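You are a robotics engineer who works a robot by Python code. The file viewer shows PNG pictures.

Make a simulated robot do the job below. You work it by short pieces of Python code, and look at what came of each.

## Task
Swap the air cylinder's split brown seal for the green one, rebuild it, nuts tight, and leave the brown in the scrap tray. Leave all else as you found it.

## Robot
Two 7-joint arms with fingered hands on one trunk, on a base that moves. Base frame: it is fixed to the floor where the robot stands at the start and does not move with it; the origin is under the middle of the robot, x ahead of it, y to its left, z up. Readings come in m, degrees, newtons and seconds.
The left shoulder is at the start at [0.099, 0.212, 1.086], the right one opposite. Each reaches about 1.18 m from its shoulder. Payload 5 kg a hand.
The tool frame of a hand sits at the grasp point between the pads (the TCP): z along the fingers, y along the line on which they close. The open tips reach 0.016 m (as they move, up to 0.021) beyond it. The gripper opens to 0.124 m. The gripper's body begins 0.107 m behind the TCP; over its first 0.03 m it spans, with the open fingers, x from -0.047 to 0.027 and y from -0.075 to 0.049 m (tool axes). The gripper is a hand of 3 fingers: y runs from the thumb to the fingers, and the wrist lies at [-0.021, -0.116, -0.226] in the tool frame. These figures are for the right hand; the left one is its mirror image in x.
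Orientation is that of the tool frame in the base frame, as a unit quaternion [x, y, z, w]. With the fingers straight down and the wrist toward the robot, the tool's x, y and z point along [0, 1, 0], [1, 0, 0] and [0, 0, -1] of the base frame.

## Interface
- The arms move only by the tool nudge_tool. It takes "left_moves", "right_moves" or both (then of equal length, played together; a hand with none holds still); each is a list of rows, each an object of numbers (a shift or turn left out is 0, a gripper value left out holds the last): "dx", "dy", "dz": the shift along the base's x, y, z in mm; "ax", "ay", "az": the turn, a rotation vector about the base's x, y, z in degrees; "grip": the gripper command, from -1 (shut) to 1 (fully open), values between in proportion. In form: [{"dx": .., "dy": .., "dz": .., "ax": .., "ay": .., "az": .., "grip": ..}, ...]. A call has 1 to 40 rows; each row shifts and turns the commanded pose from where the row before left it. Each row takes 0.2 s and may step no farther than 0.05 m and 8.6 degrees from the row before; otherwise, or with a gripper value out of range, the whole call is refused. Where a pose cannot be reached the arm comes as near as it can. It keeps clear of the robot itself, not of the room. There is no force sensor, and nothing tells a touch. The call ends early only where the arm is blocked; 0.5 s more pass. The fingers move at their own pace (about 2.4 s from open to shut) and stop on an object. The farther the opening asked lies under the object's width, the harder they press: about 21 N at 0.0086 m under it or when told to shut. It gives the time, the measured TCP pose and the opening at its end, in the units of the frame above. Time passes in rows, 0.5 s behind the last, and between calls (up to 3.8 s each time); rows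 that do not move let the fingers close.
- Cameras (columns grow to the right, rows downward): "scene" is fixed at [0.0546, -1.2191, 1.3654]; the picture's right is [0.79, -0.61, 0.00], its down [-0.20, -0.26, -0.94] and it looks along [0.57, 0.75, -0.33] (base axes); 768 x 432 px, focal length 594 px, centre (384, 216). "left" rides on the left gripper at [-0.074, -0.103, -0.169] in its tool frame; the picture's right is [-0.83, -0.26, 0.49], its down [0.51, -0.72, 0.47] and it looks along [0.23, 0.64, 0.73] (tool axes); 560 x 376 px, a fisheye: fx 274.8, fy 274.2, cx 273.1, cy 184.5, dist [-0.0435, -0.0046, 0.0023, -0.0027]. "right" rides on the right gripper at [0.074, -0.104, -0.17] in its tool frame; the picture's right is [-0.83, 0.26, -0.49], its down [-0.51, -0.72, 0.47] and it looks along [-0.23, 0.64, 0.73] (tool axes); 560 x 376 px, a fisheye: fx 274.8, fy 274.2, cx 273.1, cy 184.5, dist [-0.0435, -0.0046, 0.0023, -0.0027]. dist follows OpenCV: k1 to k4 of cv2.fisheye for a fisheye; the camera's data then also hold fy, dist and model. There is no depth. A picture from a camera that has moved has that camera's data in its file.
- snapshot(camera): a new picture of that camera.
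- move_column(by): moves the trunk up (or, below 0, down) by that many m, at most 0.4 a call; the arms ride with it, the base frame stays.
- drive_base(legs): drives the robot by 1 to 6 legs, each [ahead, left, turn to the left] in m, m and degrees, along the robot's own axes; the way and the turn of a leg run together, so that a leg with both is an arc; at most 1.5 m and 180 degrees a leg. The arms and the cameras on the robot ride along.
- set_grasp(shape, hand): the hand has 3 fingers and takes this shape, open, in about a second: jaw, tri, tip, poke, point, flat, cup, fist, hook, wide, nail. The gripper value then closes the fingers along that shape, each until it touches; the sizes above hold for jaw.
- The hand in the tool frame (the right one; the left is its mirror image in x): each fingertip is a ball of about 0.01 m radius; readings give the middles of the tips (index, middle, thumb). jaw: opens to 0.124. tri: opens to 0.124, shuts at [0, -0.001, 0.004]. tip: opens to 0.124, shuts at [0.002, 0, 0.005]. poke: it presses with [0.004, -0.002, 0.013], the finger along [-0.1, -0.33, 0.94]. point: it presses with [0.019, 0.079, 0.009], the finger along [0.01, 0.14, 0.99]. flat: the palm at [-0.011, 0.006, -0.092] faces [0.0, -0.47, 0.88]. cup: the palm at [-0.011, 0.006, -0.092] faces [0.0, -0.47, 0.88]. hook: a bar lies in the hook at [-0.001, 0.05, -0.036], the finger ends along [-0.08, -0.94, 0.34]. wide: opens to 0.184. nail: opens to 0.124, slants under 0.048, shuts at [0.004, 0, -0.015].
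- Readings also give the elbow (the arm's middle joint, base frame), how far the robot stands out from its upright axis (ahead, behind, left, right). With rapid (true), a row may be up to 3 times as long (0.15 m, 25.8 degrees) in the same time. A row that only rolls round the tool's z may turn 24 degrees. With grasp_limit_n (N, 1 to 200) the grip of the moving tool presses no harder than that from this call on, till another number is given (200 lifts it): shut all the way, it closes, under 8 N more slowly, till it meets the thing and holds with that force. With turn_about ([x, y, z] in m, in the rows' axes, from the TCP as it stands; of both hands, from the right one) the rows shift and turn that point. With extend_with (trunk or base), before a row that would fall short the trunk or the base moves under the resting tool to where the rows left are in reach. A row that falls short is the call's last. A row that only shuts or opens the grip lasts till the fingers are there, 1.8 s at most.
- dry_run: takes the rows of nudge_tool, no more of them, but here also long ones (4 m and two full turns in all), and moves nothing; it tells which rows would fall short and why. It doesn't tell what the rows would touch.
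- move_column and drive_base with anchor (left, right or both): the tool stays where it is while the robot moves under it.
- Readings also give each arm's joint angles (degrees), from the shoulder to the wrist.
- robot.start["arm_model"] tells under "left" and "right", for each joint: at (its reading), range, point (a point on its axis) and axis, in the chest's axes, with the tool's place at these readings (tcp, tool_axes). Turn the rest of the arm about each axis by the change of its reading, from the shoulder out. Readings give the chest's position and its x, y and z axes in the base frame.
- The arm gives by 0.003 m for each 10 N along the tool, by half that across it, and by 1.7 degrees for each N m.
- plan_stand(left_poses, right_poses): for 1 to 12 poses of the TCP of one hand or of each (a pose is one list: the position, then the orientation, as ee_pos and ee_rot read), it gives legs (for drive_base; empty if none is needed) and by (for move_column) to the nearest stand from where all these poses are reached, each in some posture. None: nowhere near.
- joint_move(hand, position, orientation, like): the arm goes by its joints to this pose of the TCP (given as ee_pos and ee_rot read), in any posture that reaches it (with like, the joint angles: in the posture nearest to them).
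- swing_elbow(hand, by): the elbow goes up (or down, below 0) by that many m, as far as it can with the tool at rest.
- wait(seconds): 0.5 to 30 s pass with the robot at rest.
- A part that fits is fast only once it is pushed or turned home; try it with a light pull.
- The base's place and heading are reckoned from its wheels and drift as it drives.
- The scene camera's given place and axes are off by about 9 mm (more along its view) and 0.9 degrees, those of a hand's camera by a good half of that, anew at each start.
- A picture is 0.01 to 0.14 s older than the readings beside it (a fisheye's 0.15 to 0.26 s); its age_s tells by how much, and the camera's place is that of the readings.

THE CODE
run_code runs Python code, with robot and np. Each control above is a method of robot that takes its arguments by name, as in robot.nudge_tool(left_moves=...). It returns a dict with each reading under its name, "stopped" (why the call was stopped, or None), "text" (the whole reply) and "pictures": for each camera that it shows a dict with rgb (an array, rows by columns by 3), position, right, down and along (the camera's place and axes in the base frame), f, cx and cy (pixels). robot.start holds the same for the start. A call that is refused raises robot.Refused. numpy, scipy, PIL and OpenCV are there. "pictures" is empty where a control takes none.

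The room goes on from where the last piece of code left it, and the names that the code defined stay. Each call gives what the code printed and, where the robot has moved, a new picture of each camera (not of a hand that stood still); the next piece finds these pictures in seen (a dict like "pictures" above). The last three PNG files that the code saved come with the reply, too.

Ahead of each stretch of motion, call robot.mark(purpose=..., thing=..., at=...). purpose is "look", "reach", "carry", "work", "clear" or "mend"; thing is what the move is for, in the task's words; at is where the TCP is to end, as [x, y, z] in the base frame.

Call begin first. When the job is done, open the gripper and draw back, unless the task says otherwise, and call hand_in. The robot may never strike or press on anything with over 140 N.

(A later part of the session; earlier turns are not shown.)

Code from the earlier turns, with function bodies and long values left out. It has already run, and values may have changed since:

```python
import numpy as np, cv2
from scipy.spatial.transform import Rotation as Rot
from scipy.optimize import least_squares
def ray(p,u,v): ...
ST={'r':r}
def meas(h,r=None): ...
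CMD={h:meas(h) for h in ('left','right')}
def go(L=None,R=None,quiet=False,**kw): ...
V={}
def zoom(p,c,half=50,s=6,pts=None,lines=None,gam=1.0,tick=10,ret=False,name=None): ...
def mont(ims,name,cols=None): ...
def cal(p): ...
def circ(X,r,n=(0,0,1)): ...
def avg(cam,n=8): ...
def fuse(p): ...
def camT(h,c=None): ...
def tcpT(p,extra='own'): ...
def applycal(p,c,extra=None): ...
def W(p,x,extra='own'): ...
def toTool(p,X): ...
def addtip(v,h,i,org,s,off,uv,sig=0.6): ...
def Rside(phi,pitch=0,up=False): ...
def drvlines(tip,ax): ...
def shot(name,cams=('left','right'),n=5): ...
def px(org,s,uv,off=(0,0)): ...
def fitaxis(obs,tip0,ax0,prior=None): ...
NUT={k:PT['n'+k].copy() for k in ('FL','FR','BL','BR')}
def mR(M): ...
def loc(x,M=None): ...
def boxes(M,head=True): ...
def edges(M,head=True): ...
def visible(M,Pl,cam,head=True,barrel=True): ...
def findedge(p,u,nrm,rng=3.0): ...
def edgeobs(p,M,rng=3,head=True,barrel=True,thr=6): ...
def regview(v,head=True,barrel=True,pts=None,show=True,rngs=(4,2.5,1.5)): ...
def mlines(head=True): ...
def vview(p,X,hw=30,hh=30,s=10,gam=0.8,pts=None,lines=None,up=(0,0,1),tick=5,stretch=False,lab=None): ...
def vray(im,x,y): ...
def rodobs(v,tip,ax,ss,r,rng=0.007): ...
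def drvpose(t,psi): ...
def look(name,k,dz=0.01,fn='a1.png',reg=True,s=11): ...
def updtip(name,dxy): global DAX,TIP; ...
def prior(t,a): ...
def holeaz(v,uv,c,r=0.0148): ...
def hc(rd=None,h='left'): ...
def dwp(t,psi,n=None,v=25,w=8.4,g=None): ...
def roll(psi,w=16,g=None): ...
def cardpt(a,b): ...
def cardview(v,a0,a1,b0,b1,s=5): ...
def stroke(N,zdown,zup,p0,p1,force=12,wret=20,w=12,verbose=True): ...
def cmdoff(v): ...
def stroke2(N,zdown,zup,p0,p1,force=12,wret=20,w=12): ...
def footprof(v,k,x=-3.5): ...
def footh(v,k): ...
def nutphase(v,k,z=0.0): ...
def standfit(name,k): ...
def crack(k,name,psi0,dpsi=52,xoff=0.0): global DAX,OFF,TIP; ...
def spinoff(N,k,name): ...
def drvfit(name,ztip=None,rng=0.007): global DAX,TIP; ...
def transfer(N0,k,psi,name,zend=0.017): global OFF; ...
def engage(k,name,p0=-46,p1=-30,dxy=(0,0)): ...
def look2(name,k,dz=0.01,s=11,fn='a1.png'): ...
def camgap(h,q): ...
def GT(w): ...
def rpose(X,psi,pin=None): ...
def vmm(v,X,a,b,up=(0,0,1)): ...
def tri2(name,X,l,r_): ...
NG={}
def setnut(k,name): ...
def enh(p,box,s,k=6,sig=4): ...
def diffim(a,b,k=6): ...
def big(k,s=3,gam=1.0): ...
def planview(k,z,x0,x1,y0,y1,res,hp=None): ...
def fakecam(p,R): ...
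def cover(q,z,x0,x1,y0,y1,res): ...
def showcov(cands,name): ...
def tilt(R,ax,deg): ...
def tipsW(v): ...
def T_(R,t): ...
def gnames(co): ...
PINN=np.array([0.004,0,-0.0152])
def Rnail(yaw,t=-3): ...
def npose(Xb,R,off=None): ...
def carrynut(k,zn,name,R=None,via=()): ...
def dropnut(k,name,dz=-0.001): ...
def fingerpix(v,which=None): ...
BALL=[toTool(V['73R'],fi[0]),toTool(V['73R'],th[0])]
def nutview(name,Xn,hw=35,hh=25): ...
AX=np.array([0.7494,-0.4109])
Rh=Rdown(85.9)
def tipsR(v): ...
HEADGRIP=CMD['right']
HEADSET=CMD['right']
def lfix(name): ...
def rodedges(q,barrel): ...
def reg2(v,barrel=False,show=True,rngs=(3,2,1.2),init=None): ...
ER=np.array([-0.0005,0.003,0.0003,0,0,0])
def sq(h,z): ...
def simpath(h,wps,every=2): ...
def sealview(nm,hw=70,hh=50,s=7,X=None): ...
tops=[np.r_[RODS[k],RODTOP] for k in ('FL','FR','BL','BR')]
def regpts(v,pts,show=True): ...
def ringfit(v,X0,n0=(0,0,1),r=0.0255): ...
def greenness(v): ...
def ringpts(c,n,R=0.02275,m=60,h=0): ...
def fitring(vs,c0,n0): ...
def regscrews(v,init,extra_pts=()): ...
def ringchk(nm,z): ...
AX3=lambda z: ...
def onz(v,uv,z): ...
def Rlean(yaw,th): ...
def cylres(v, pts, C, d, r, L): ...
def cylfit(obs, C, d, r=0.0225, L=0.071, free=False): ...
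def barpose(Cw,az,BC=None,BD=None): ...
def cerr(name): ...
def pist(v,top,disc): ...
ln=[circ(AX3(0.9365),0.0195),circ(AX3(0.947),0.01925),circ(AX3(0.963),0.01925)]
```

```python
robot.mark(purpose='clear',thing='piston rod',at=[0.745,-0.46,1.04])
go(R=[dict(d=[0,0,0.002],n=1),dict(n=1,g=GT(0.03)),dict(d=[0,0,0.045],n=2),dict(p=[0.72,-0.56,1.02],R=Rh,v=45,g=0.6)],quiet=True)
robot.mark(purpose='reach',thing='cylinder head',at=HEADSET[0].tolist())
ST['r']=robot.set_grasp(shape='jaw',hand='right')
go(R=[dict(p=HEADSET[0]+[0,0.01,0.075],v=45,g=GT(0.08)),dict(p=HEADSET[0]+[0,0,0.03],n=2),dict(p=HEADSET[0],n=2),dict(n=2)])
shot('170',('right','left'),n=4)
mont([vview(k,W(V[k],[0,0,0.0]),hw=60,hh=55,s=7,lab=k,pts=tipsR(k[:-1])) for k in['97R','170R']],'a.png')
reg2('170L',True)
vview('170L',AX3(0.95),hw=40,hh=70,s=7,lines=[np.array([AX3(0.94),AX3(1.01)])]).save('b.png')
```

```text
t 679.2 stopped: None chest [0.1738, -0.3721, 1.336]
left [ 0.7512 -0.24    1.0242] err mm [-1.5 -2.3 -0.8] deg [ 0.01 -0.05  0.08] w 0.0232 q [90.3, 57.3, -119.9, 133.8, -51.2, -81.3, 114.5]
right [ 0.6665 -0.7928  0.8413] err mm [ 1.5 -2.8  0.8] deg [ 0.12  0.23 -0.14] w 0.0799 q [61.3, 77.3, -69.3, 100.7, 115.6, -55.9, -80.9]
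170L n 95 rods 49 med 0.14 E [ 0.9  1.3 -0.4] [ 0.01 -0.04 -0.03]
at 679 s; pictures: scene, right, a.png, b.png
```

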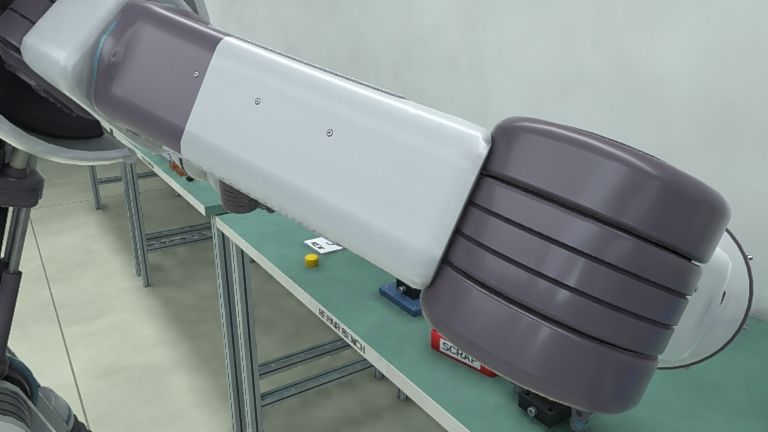

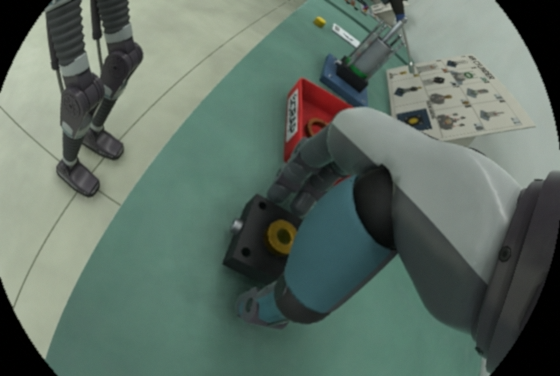

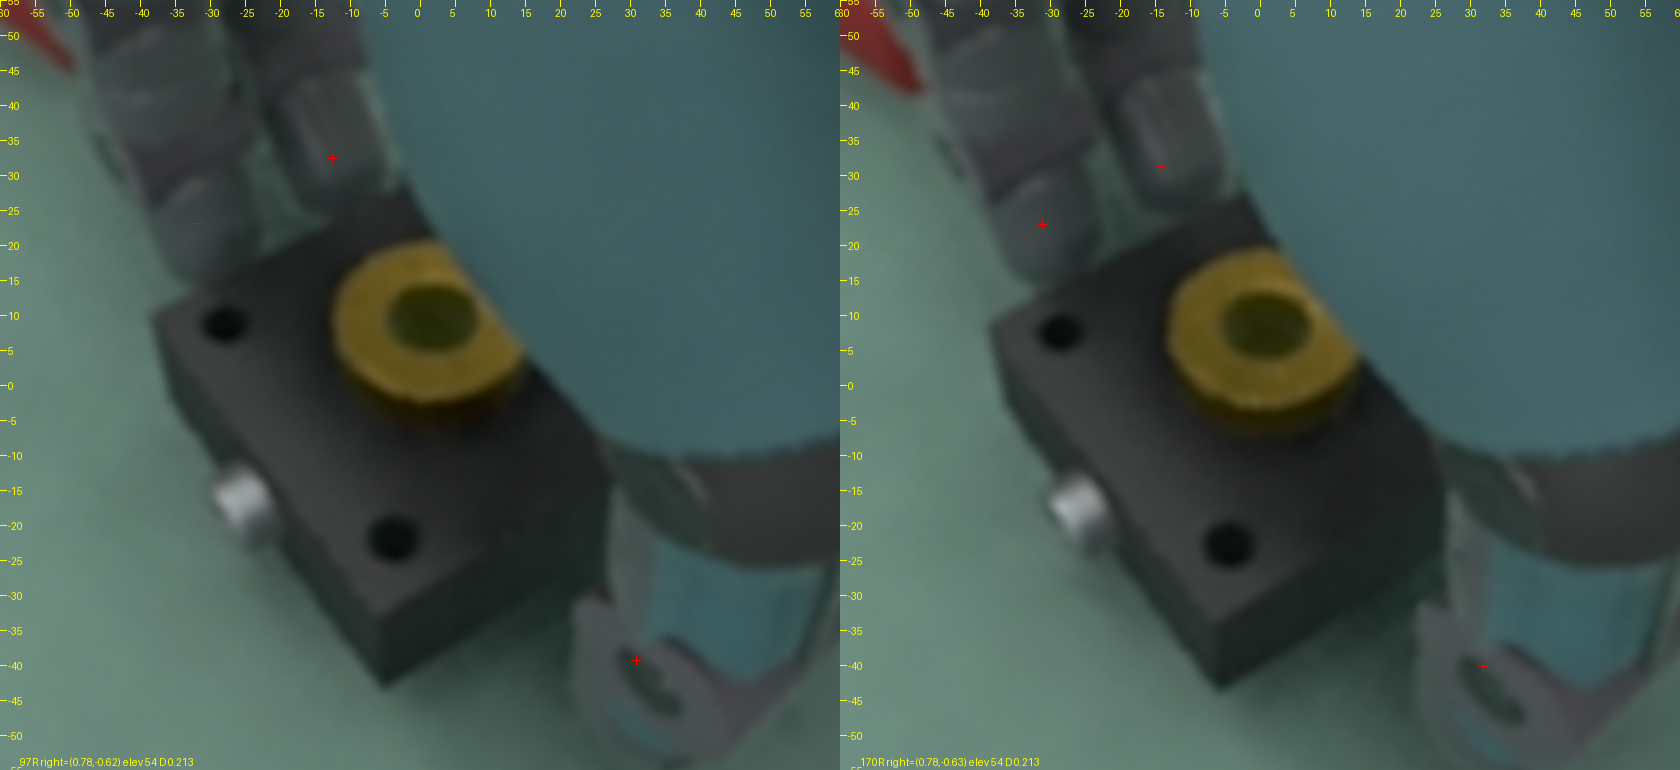

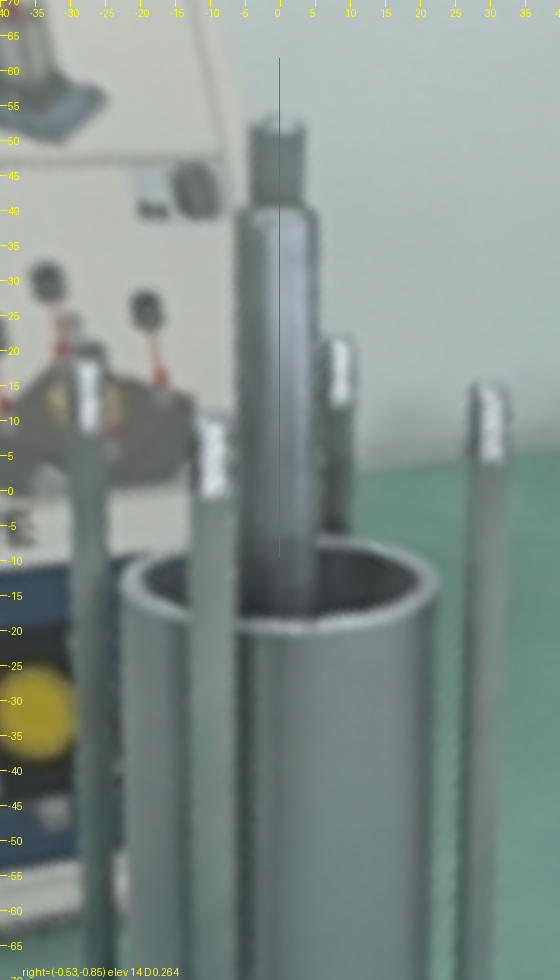

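```python
go(R=[dict(d=[-0.0008,0.0005,0],n=1,g=GT(0.068)),dict(n=1,g=-1),dict(n=1)],grasp_limit_n=200)
w_=ST['r']['right_grip_width'];print(ST['r']['right_fingertips'])
if 0.05<w_<0.058:
    robot.mark(purpose='carry',thing='cylinder head with gland',at=[0.747,-0.412,0.952])
    pHd=np.array([0.7465,-0.412,1.030])
    go(R=[dict(d=[0,0,0.01],n=1),dict(d=[0,0.005,0.06],n=2),dict(p=[0.70,-0.64,1.02],v=42),dict(p=[0.74,-0.46,1.05],v=42),dict(p=pHd+[0,0,0.012],v=20),dict(p=pHd,n=2),dict(n=2)])
    shot('171',('right','left'),n=5)
    reg2('171R',True,init=ER,rngs=(4,2.5,1.3));reg2('171L',True)
    print(cerr('171'))
    Xv=AX3(1.01)
    def sq(C,h,yaw=-4.1):
        return np.array([np.array(C)+Rot.from_euler('z',yaw,degrees=True).apply([a*h,b*h,0]) for a,b in[(1,1),(1,-1),(-1,-1),(-1,1),(1,1)]])
    ln=[sq(AX3(1.0165),0.029),sq(AX3(1.0385),0.029)]
    mont([vview(k,Xv,hw=55,hh=55,s=8,lab=k,lines=ln,pts=list(tops)+[AX3(1.003)],gam=0.6) for k in ['171R','171L']],'a.png')
```

```text
t 681.3 stopped: None chest [0.174, -0.3723, 1.3359]
left [ 0.752  -0.2383  1.026 ] err mm [-0.7 -0.6  1. ] deg [ 0.01 -0.05  0.08] w 0.0232 q [90.3, 57.4, -119.9, 133.8, -51.2, -81.3, 114.5]
right [ 0.6662 -0.7915  0.8417] err mm [ 2.  -2.   1.2] deg [ 0.12  0.11 -0.14] w 0.0523 q [61.2, 77.4, -69.3, 100.9, 115.6, -55.8, -80.9]
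[[0.0087, 0.0351, 0.0043], [-0.0148, 0.0362, 0.0048], [-0.0004, -0.037, 0.0032]]
t 685.5 stopped: None chest [0.1743, -0.3725, 1.3362]
left [ 0.7522 -0.2378  1.0259] err mm [-0.5 -0.1  0.9] deg [-0.02 -0.01 -0.04] w 0.0222 q [90.2, 57.3, -119.9, 133.7, -51.2, -81.3, 114.6]
right [ 0.7516 -0.4136  1.0296] err mm [ 5.1 -1.6 -0.4] deg [ 0.12  0.23 -0.14] w 0.0518 q [82.8, 44.9, -68.9, 111.3, 91.1, -65.5, -26.0]
171R n 74 rods 35 med 0.29 E [-1.3  1.9  1.1] [0.09 0.05 0.03]
171L n 90 rods 45 med 0.17 E [-0.2 -0.2 -0.6] [ 0.   -0.03 -0.02]
[0.0032 0.0015 0.0011]
at 685 s; pictures: scene, right, a.png
```

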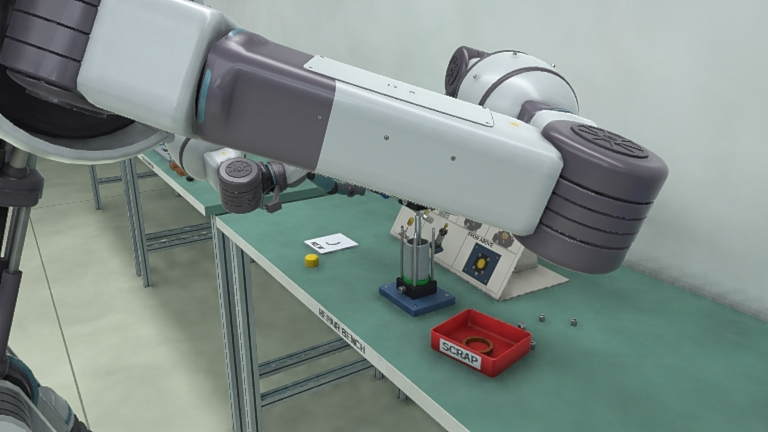

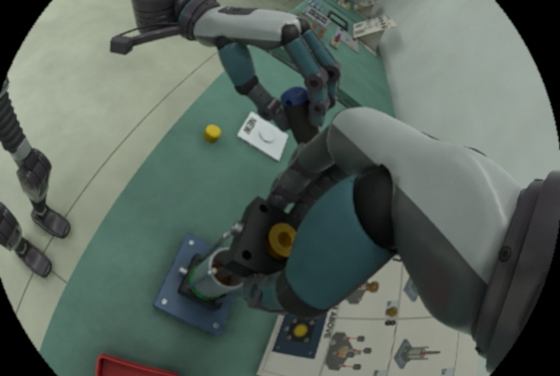

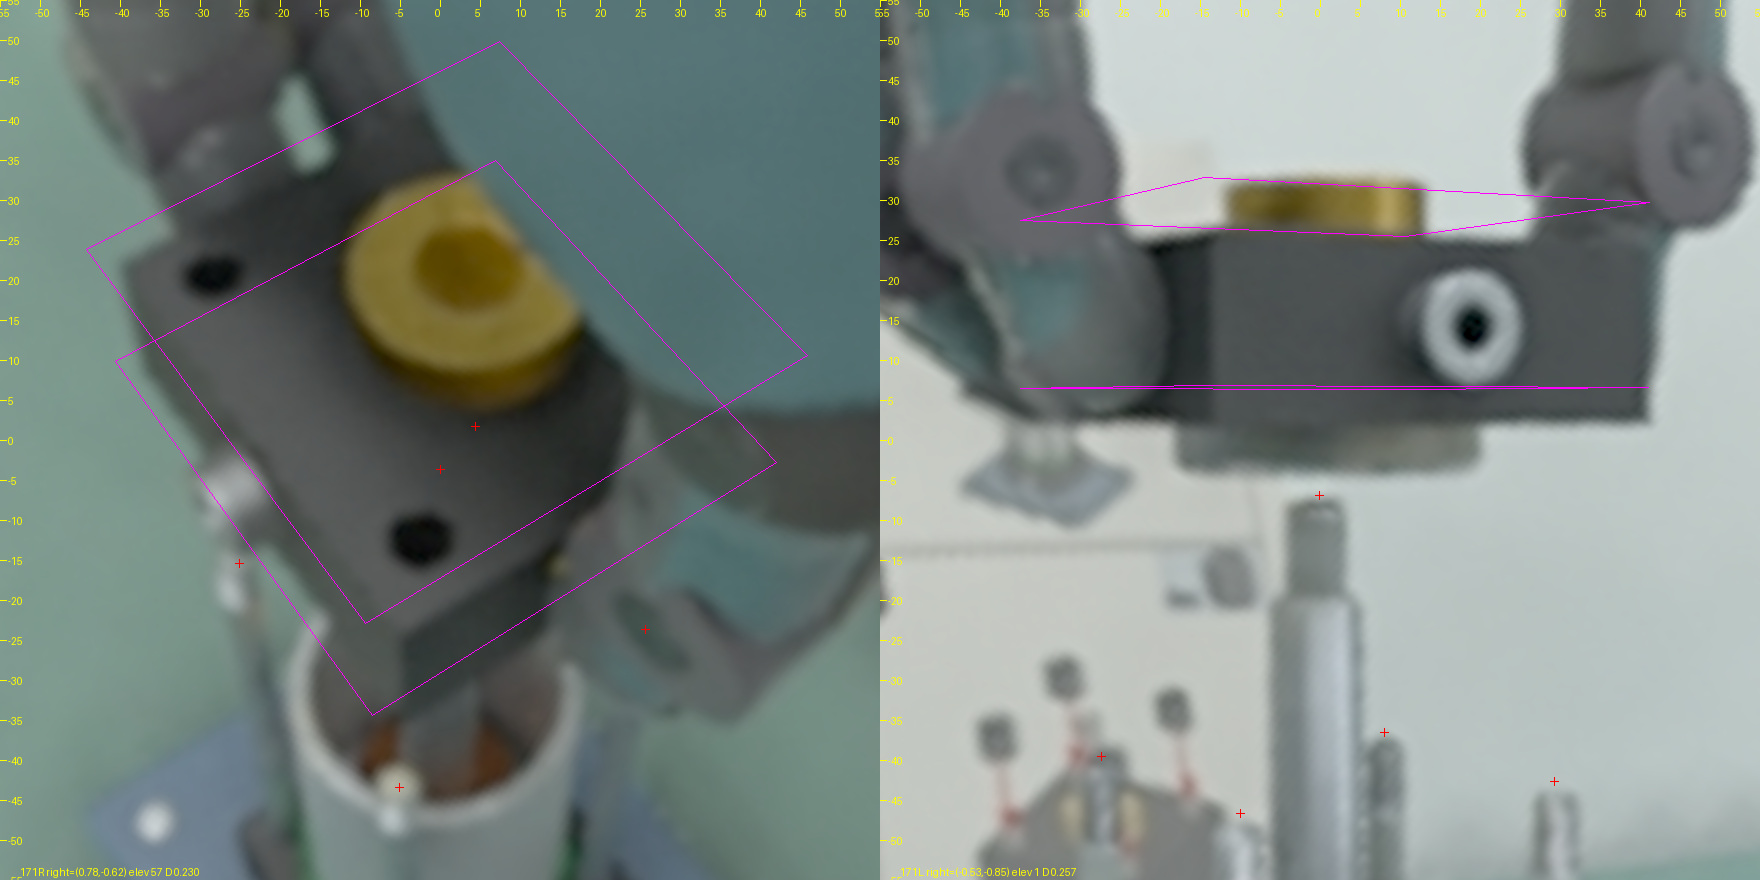

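```python
def headfit(name,Xv,Robs,Lobs,x0):
    def f(x):
        R=Rot.from_rotvec(np.r_[x[4:6],0])*Rot.from_euler('z',x[3]);out=[]
        for v,obs in((name+'R',Robs),(name+'L',Lobs)):
            for P,(a,b),wb in obs:
                q,uv=vmm(v,Xv,a,b);o,d=ray(q,*uv);Y=x[:3]+R.apply(np.array(P)/1000)-o;E=Y-d*(Y@d)
                rt=np.cross(d,[0,0,1]);rt/=np.linalg.norm(rt);up=np.cross(rt,d);out+=[E@rt*1000,E@up*1000*wb]
        return np.r_[out,x[4:6]/0.03]
    s=least_squares(f,x0,x_scale=[1e-3]*3+[0.01]*3);print(np.round(s.fun,1));print('top centre',np.round(s.x[:3],4),'off mm',np.round((s.x[:2]-AX[:2])*1000,1),'yaw',np.round(np.degrees(s.x[3:]),2));return s.x
Ro=[([-21,21,0],(-28.3,20.7),1),([-21,-21,0],(-2.3,-12.4),1),([0,0,8],(3.6,21.5),1),([-29,29,0],(-39.8,22),1),([-29,-29,0],(-4.9,-25),1),([-29,-29,-22],(-4.8,-34.5),0.5)]
Lo=[([-29,-29,-22],(41.3,2.2),1),([-29,29,-11],(-13.3,14),0),([0,0,8],(0.7,32.3),0.5),([0,0,-28],(1.0,-4),1)]
hx=headfit('171',Xv,Ro,Lo,[0.75,-0.412,1.035,-0.07,0,0])
# where the piston rod's tip stands in the same views
print(np.round(toTool(V['171R'],hx[:3]),4))
reg2('92L',True);reg2('92R',True,init=V['92R']['extra'])
mont([vview(k,AX3(0.96),hw=55,hh=45,s=8,lab=k,lines=[sq(AX3(0.961),0.029),sq(AX3(0.939),0.029)],gam=0.6) for k in ['92R','92L']],'a.png')
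```

```text
[ 0.1 -0.8 -0.1 -0.4  0.3 -1.  -0.2 -0.3 -0.1  0.2 -0.1 -0.7 -0.4  0.7
 -0.5  0.  -0.5  0.1 -0.7  0.8  0.1  0.4]
top centre [ 0.7521 -0.4129  1.0347] off mm [ 2.7 -2. ] yaw [-4.1   0.23  0.68]
[-0.0026 -0.0022 -0.0036]
92L n 81 rods 33 med 0.19 E [-0.9 -0.1 -0.1] [ 0.03 -0.03 -0.03]
92R n 65 rods 25 med 0.27 E [-1.5  3.2  0.2] [0.05 0.04 0.02]
at 685 s; pictures: a.png
```

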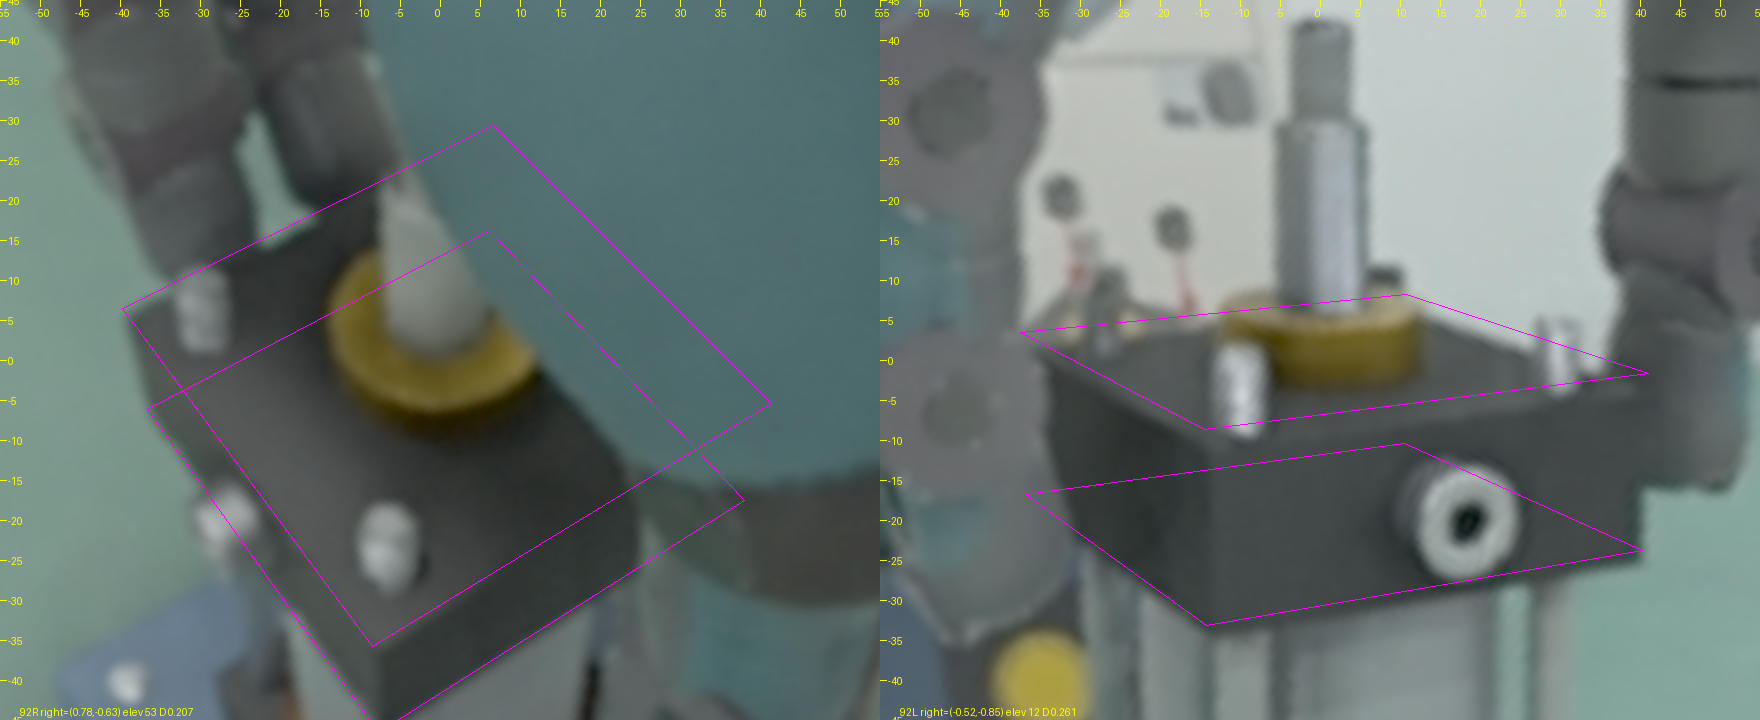

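```python
HT=toTool(V['171R'],hx[:3])
go(R=[dict(d=[-0.0024,0.0023,-0.001],n=1),dict(n=1),dict(d=[0,0,-0.010],n=3),dict(n=2)])
shot('172',('right','left'),n=5)
reg2('172R',True,init=V['171R']['extra'],rngs=(3,2,1.3));reg2('172L',True)
Hc=W(V['172R'],HT);print(Hc,(Hc[:2]-AX[:2])*1000,cerr('172'))
ln=[sq(AX3(Hc[2]),0.0285),sq(AX3(Hc[2]-0.022),0.0285),circ(AX3(Hc[2]+0.008),0.0065),circ(AX3(0.9365),0.0195)]
mont([vview(k,AX3(1.0),hw=55,hh=65,s=8,lab=k,lines=ln,pts=list(tops),gam=0.6) for k in ['172R','172L']],'a.png')
```

```text
t 687.1 stopped: None chest [0.1736, -0.3741, 1.3365]
left [ 0.7519 -0.2381  1.0255] err mm [-0.8 -0.4  0.5] deg [ 0.01 -0.05  0.08] w 0.0222 q [90.3, 57.4, -119.9, 133.8, -51.2, -81.3, 114.5]
right [ 0.7471 -0.4107  1.0195] err mm [ 3.  -1.   0.5] deg [ 0.12  0.23 -0.14] w 0.0518 q [82.8, 44.9, -70.0, 111.6, 90.5, -64.3, -25.8]
172R n 81 rods 35 med 0.19 E [0.3 3.1 1. ] [0.08 0.01 0.04]
172L n 94 rods 48 med 0.16 E [ 0.5  0.3 -0.3] [-0.01 -0.03 -0.03]
[ 0.7497 -0.4093  1.0244] [0.3041 1.6372] [0.0032 0.0028 0.0018]
at 687 s; pictures: scene, right, a.png
```

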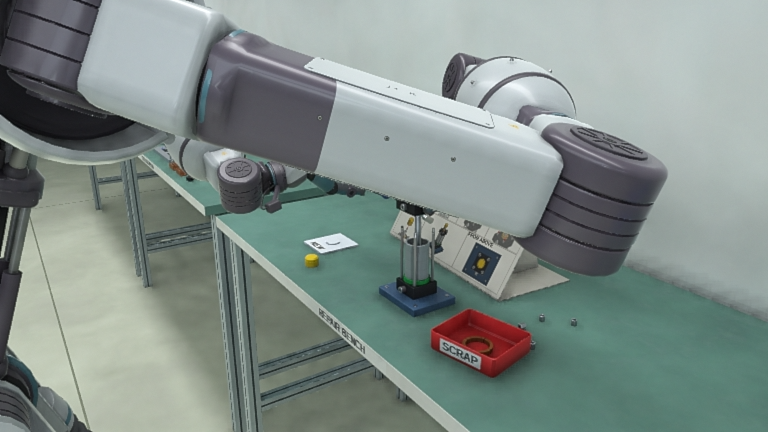

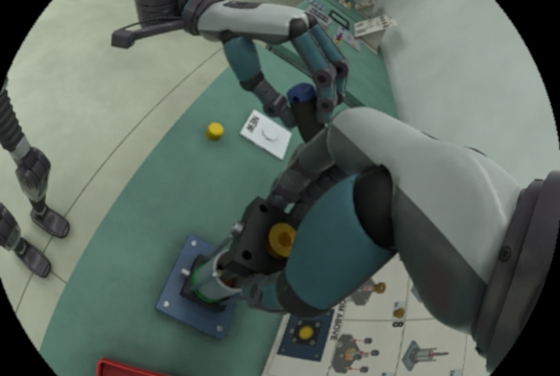

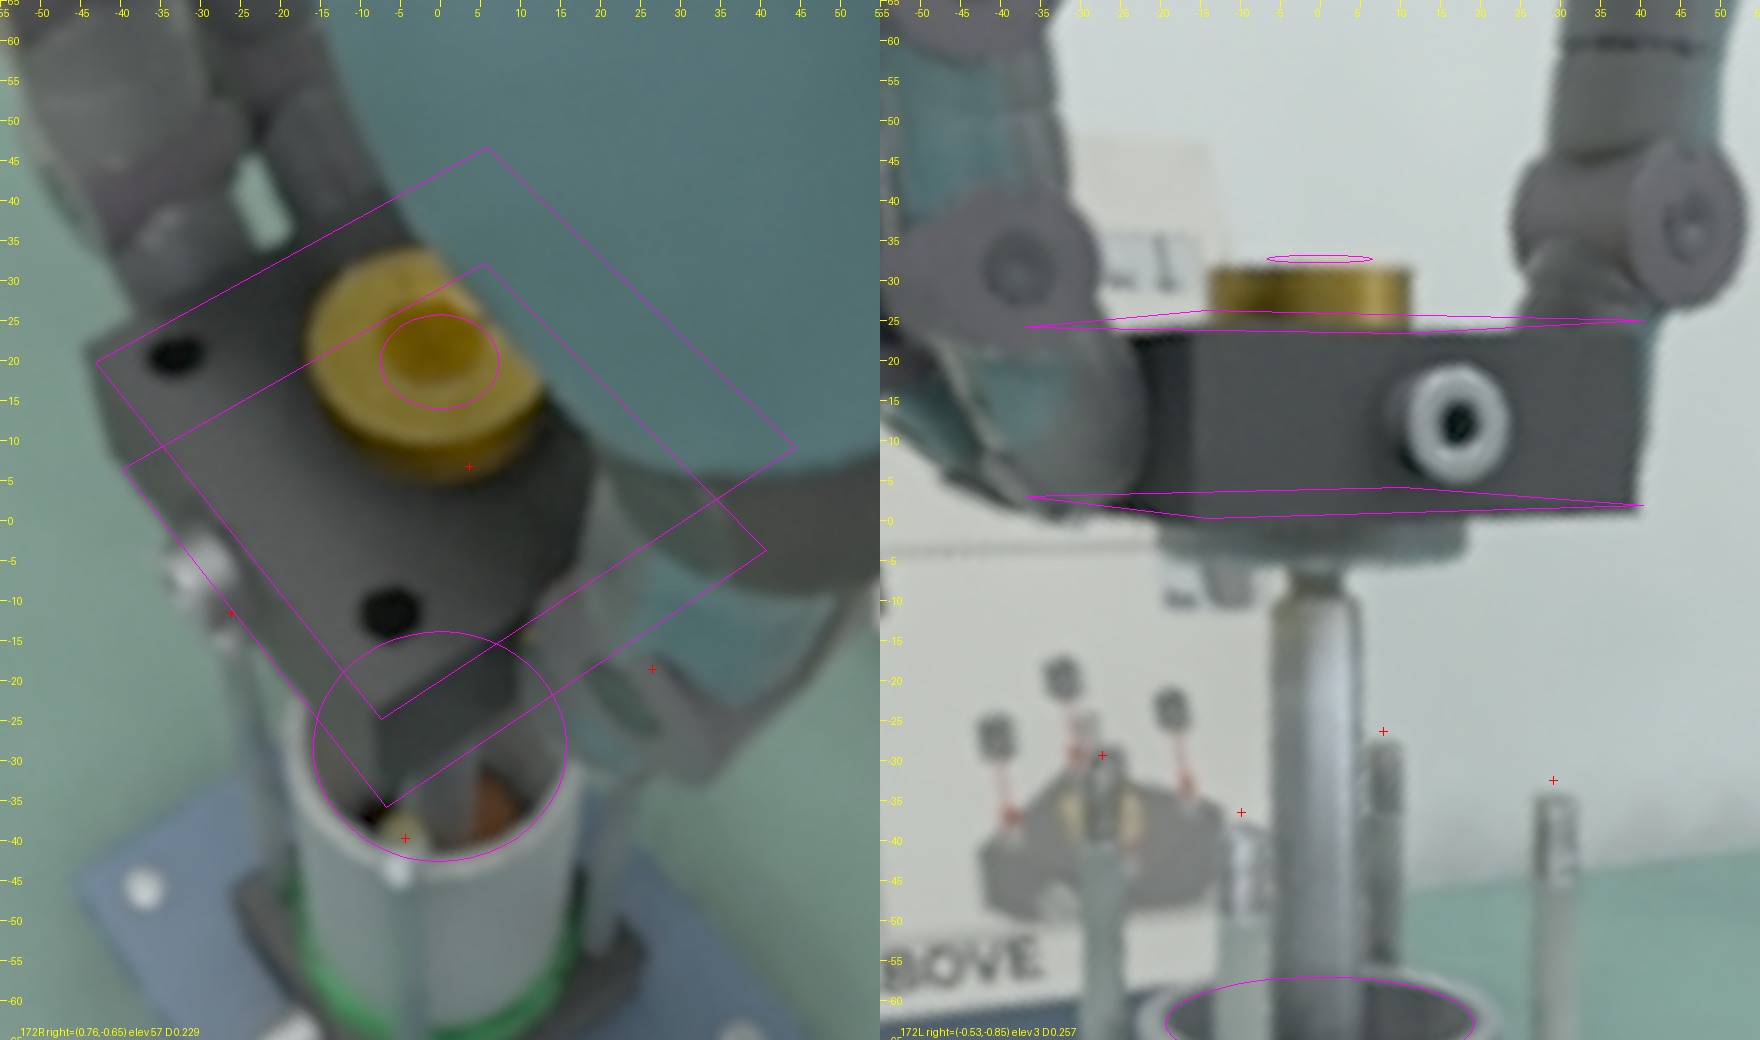

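```python
go(R=[dict(d=[0.0001,-0.0005,-0.002],n=1),dict(d=[0,0,-0.026],n=7),dict(n=2)])
shot('173',('right','left'),n=5)
reg2('173R',True,init=V['172R']['extra'],rngs=(3,2,1.3));reg2('173L',True)
Hc=W(V['173R'],HT);print(Hc,(Hc[:2]-AX[:2])*1000,cerr('173'))
ln=[sq(AX3(Hc[2]),0.0285),sq(AX3(Hc[2]-0.022),0.0285)]+[circ([t[0],t[1],Hc[2]],0.0033) for t in tops]
mont([vview(k,AX3(0.985),hw=55,hh=50,s=8,lab=k,lines=ln,pts=list(tops),gam=0.6) for k in ['173R','173L']],'a.png')
```

```text
t 689.1 stopped: None chest [0.1736, -0.3741, 1.3366]
left [ 0.7521 -0.2381  1.026 ] err mm [-0.6 -0.4  1. ] deg [ 0.01 -0.05  0.08] w 0.0225 q [90.3, 57.4, -119.8, 133.8, -51.2, -81.3, 114.5]
right [ 0.7486 -0.412   0.9922] err mm [ 4.4 -1.8  1.2] deg [ 0.12  0.23 -0.14] w 0.0512 q [80.7, 44.9, -70.6, 110.7, 89.0, -62.9, -27.2]
173R n 83 rods 32 med 0.24 E [-2.1  3.   0.3] [ 0.02 -0.06  0.  ]
173L n 93 rods 47 med 0.13 E [ 0.   0.4 -1. ] [ 0.01 -0.03 -0.05]
[ 0.7492 -0.4106  0.9967] [-0.2391  0.2685] [0.0026 0.0019 0.0021]
at 689 s; pictures: scene, right, a.png
```

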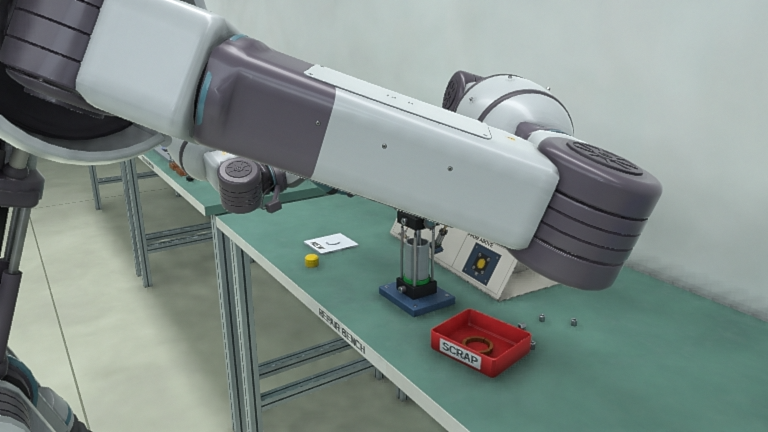

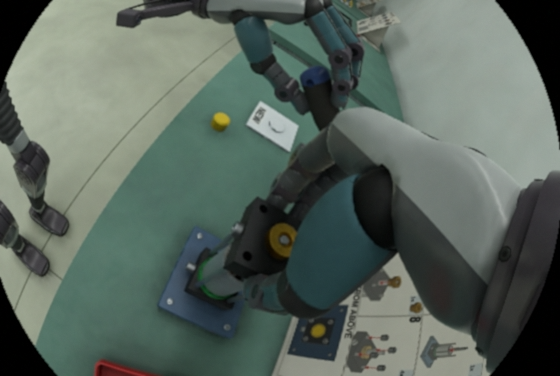

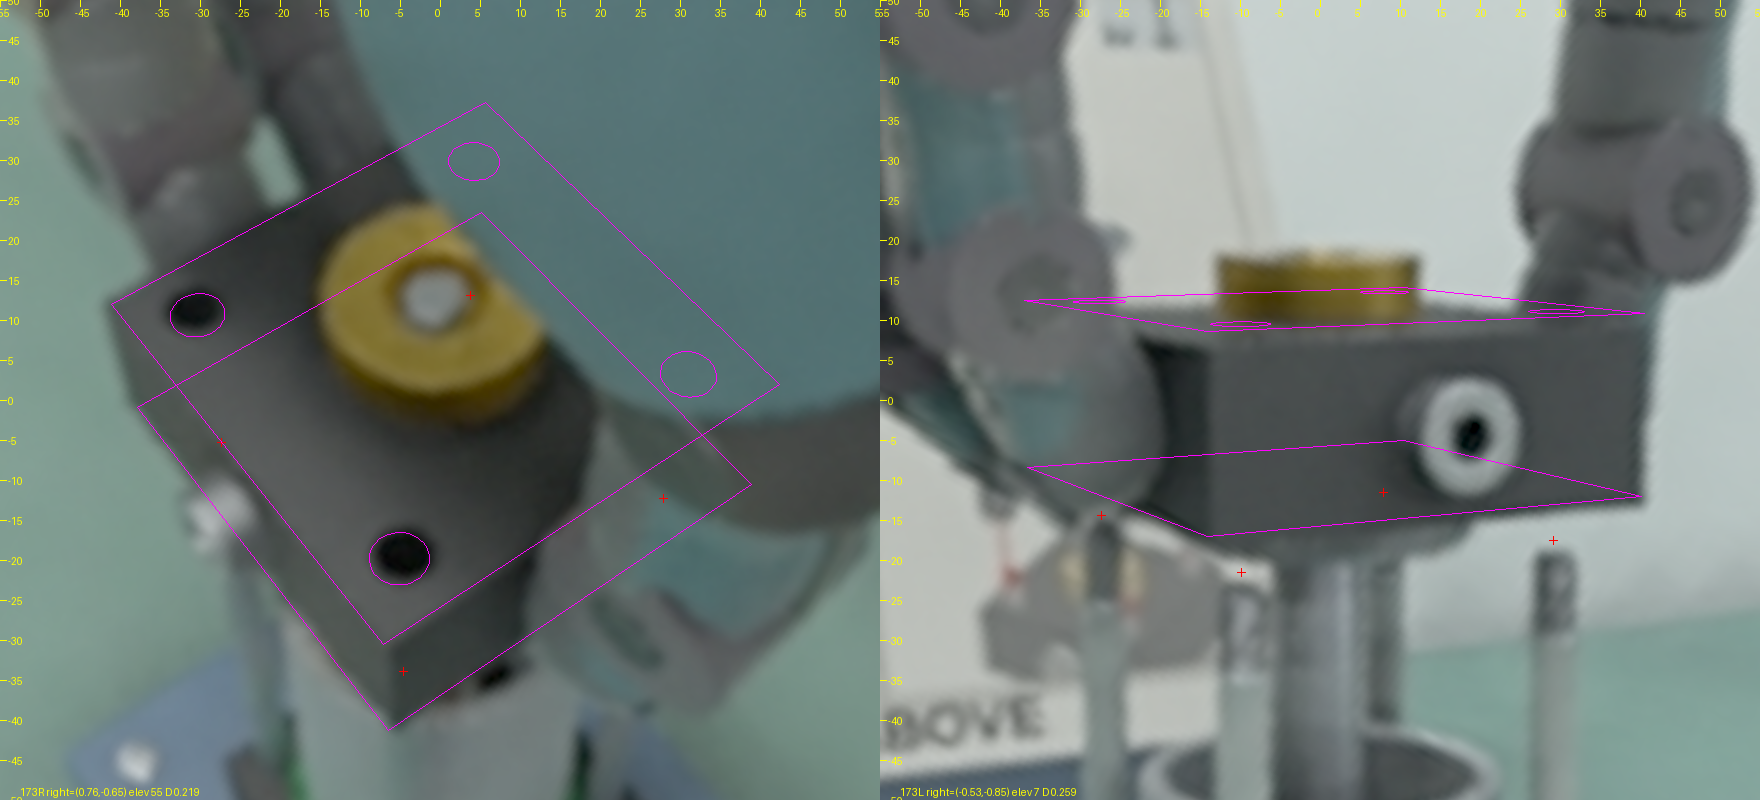

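```python
robot.mark(purpose='work',thing='cylinder head, down the studs and home',at=(CMD['right'][0]+[0,0,-0.038]).tolist())
go(R=[dict(d=[0,0,-0.012],n=4),dict(n=1)])
ez=(meas('right')[0]-CMD['right'][0])[2]
if ez<0.003:
    go(R=[dict(d=[0,0,-0.015],n=3),dict(d=[0,0,-0.008],n=3),dict(n=2)])
shot('174',('right','left'),n=5)
reg2('174R',True,init=V['173R']['extra'],rngs=(3,2,1.3));reg2('174L',True)
Hc=W(V['174R'],HT);print(Hc,(Hc[:2]-AX[:2])*1000,cerr('174'))
ln=[sq(AX3(0.961),0.0285),sq(AX3(0.939),0.0285)]
mont([vview(k,AX3(0.96),hw=55,hh=45,s=8,lab=k,lines=ln,gam=0.6) for k in ['92L','174L']],'a.png')
```

```text
t 690.5 stopped: None chest [0.1735, -0.3741, 1.3366]
left [ 0.752  -0.2381  1.026 ] err mm [-0.7 -0.4  1. ] deg [ 0.01 -0.05  0.08] w 0.0225 q [90.3, 57.4, -119.9, 133.8, -51.2, -81.3, 114.5]
right [ 0.7482 -0.4125  0.9796] err mm [ 4.  -2.3  0.6] deg [ 0.12  0.11 -0.14] w 0.0513 q [79.7, 44.8, -70.9, 110.5, 88.3, -62.2, -27.7]
t 692.2 stopped: None chest [0.1736, -0.3742, 1.3366]
left [ 0.7521 -0.2381  1.0259] err mm [-0.6 -0.4  0.9] deg [ 0.01 -0.05  0.08] w 0.0225 q [90.3, 57.4, -119.9, 133.8, -51.2, -81.3, 114.5]
right [ 0.7477 -0.4117  0.9561] err mm [ 3.5 -1.5  0.1] deg [ 0.12  0.23 -0.14] w 0.0513 q [78.0, 44.6, -71.4, 109.5, 87.2, -61.0, -28.9]
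174R n 74 rods 24 med 0.28 E [-0.7  3.5 -0.2] [ 0.02 -0.04  0.03]
174L n 87 rods 37 med 0.18 E [-0.1  0.4 -0.7] [ 0.04 -0.05 -0.03]
[ 0.7496 -0.4103  0.9602] [0.1815 0.5977] [0.003  0.0023 0.0006]
at 692 s; pictures: scene, right, a.png
```

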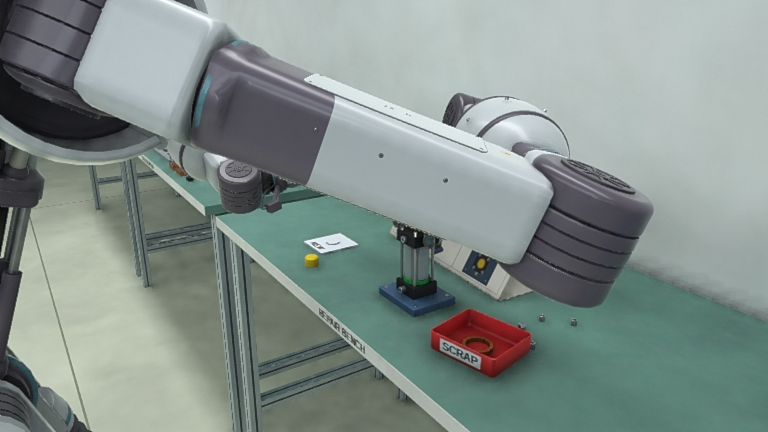

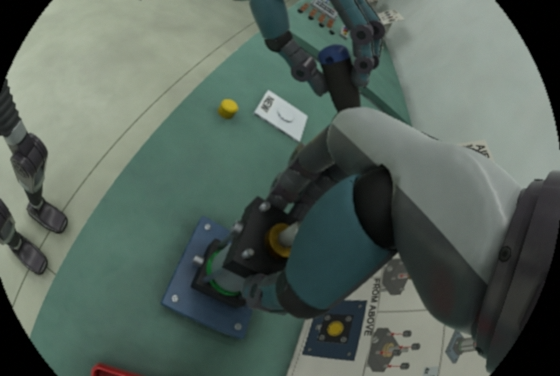

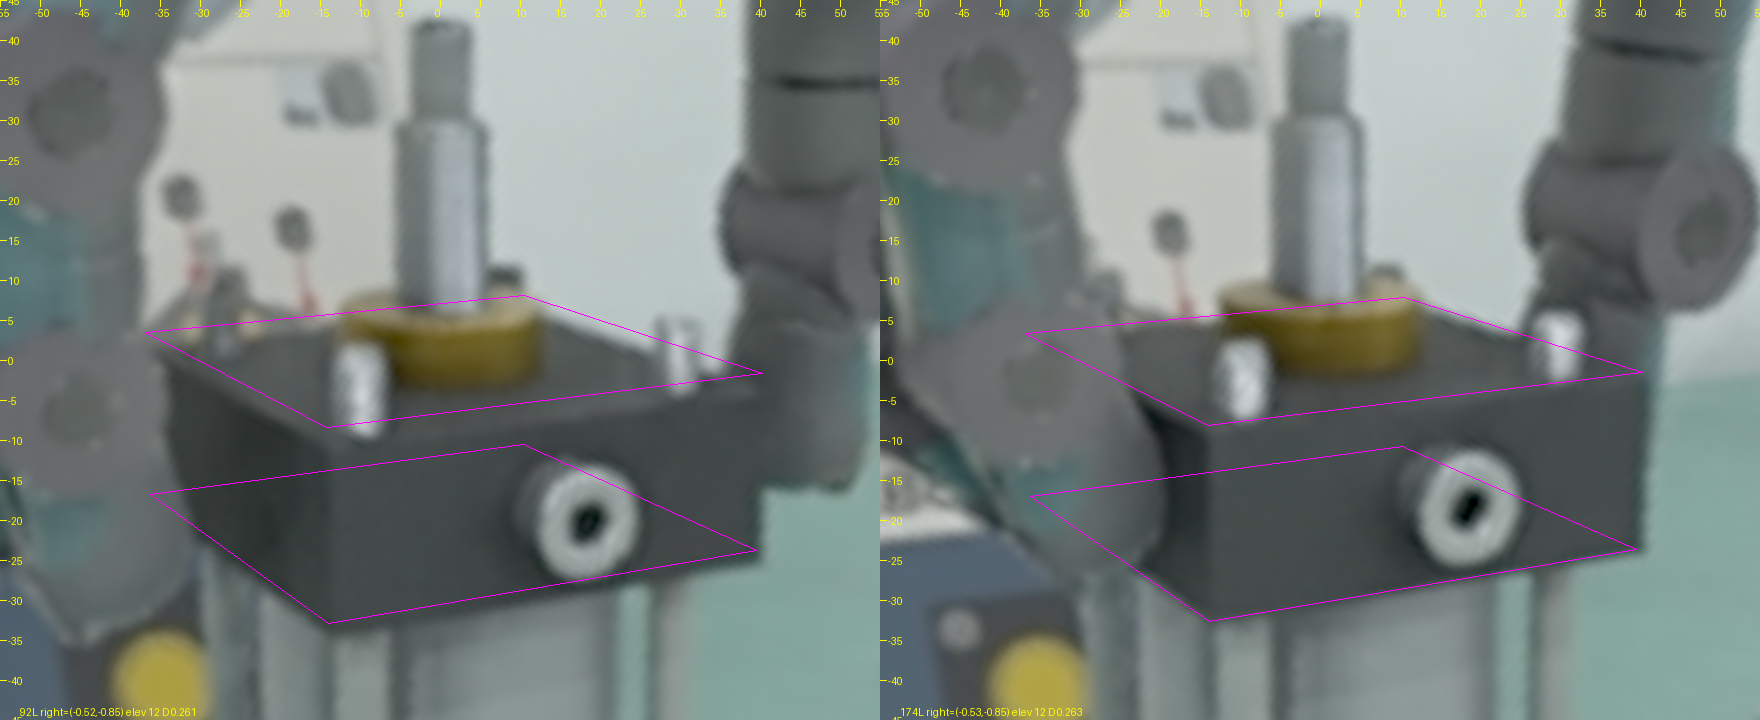

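```python
go(R=[dict(d=[0,0,-0.006],n=3),dict(n=2)])
shot('175',('right','left'),n=5)
reg2('175L',True)
mont([vview(k,AX3(0.96),hw=55,hh=45,s=8,lab=k,lines=ln,gam=0.6) for k in ['92L','175L']],'a.png')
```

```text
t 693.3 stopped: None chest [0.1727, -0.3732, 1.3365]
left [ 0.7521 -0.2379  1.0233] err mm [-0.6 -0.2 -1.7] deg [ 0.01 -0.05  0.08] w 0.0225 q [90.1, 57.2, -120.0, 133.6, -51.3, -81.3, 114.6]
right [ 0.749  -0.4099  0.9553] err mm [4.8 0.3 5.3] deg [ 0.23 -0.01 -0.14] w 0.0514 q [78.1, 44.6, -72.1, 109.2, 87.3, -60.3, -29.2]
175L n 84 rods 38 med 0.15 E [0.2 0.1 0.8] [ 0.01 -0.04 -0.02]
at 693 s; pictures: scene, a.png
```

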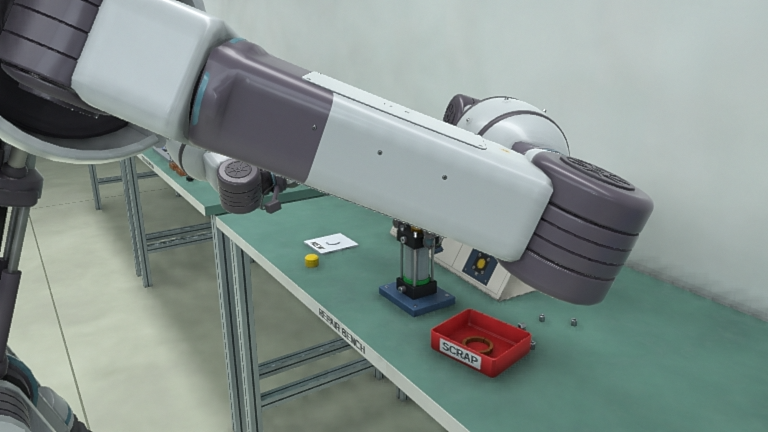

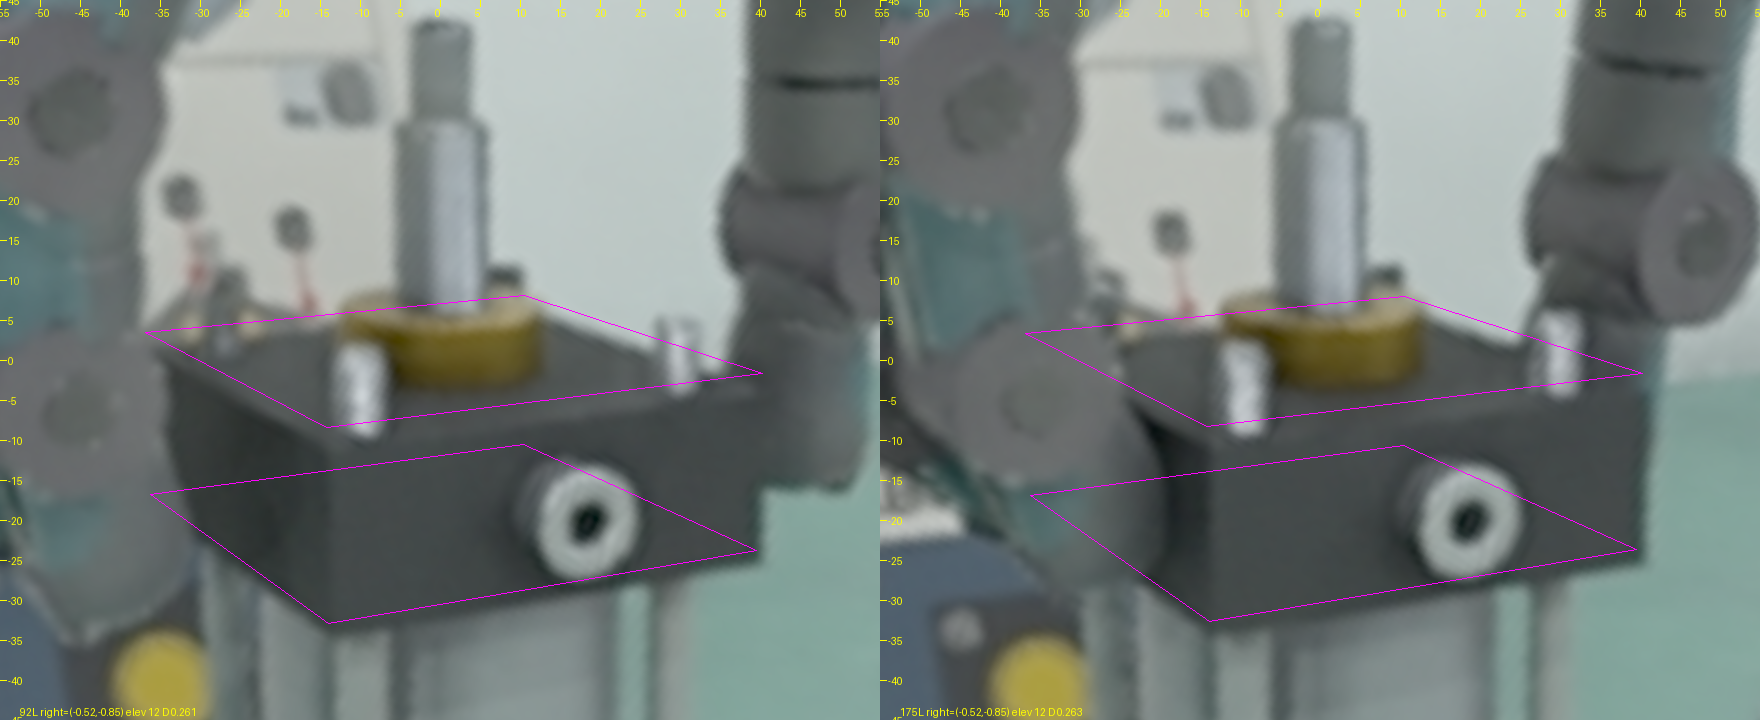

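```python
print(PINN,BALL,NUT)
for k,(p,R) in NG.items(): print(k,np.round(p,4),np.round(R.as_matrix()[:,1],3),np.round(R.as_matrix()[:,2],3))
for k in V:
    if k[-1]=='R' and k[:-1].isdigit() and 66<=int(k[:-1])<=91:
        rd=V[k]['read'];print(k,rd['clock'],rd['right_shape'],rd['right_grip_width'],np.round(rd['right_ee_pos'],4),'L' if k[:-1]+'L' in V else '')
```

```text
[ 0.004   0.     -0.0152] [array([ 0.0049,  0.0203, -0.0137]), array([ 0.0025, -0.0232, -0.0158])] {'FL': array([ 0.73  , -0.3885,  0.9708]), 'FR': array([ 0.7269, -0.4303,  0.9712]), 'BL': array([ 0.7719, -0.3914,  0.9711]), 'BR': array([ 0.7688, -0.4334,  0.971 ])}
FR [ 0.7276 -0.4309  0.9822] [-0.174  0.985 -0.   ] [ 0.  0. -1.]
FL [ 0.7321 -0.3908  0.9599] [0.469 0.882 0.052] [ 0.025  0.046 -0.999]
BR [ 0.771  -0.4354  0.9622] [0.542 0.834 0.105] [ 0.057  0.088 -0.995]
BL [ 0.774  -0.3912  0.9602] [0.    0.997 0.078] [ 0.     0.078 -0.997]
66R 417.2 tip 0.0226 [ 0.7261 -0.4314  0.9966] L
67R 420.1 tip 0.0048 [ 0.7273 -0.4307  0.9808] L
68R 421.1 tip 0.0047 [ 0.7269 -0.432   0.9913] L
69R 426.2 tip 0.0234 [ 0.6222 -0.4769  0.8689] L
70R 428.0 tip 0.0234 [ 0.6789 -0.4608  1.0404] L
71R 428.0 tip 0.0234 [ 0.6789 -0.4608  1.0404] L
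72R 431.0 tip 0.0234 [ 0.5504 -0.9013  1.0186] 
73R 436.0 nail 0.0226 [ 0.7308 -0.3909  0.9994] L
74R 437.4 nail 0.0226 [ 0.7347 -0.3927  0.9587] L
75R 439.6 nail 0.0061 [ 0.7337 -0.3918  0.9584] L
76R 440.4 nail 0.006 [ 0.7324 -0.3921  0.9622] L
77R 444.5 nail 0.006 [ 0.8407 -0.6224  0.8338] 
80R 450.8 nail 0.0219 [ 0.773  -0.4362  0.9675] L
81R 451.7 nail 0.0219 [ 0.7705 -0.4362  0.9602] L
82R 453.7 nail 0.0057 [ 0.7723 -0.4349  0.9612] L
83R 454.9 nail 0.0043 [ 0.7738 -0.4356  0.9639] L
84R 456.9 nail 0.0043 [ 0.7738 -0.4355  0.9639] L
85R 460.9 nail 0.0042 [ 0.8762 -0.6426  0.8306] 
87R 467.5 nail 0.023 [ 0.7749 -0.3916  0.9685] L
88R 468.3 nail 0.023 [ 0.7756 -0.3917  0.9633] L
89R 471.5 nail 0.0063 [ 0.7756 -0.3918  0.9635] L
90R 476.1 nail 0.0065 [ 0.9094 -0.6618  0.8291]
at 693 s; pictures: none, as the robot has not moved
```

```python
ims=[]
for k,X in[('73L',NUT['FL']),('75L',NUT['FL']),('76L',NUT['FL']),('66L',NUT['FR']),('68L',NUT['FR']+[0,0,0.01]),('88L',NUT['BL']),('73R',NUT['FL']),('76R',NUT['FL']),('89R',NUT['BL'])]:
    ims.append(vview(k,X,hw=22,hh=18,s=14,lab=k,stretch=True,tick=2))
mont(ims,'a.png',3)
ims=[]
for k,X in[('163R',[0.782,-0.669,0.826]),('151R',[0.905,-0.663,0.826]),('157R',[0.905,-0.663,0.826]),('156R',[0.867,-0.617,0.826]),('156R',[0.818,-0.608,0.826]),('157R',[0.818,-0.608,0.826]),('152L',[0.818,-0.608,0.826]),('155L',[0.818,-0.608,0.826]),('152R',[0.782,-0.669,0.826])]:
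    ims.append(vview(k,X,hw=22,hh=18,s=14,lab=k+str(X),stretch=True,tick=2))
mont(ims,'b.png',3)
k='150S'
zoom(V['170R'] if 0 else V['153R'],(240,80),half=(45,40),s=12,name='c.png')
```

```text
c.png origin 195 40 scale 12
at 693 s; pictures: a.png, b.png, c.png
```

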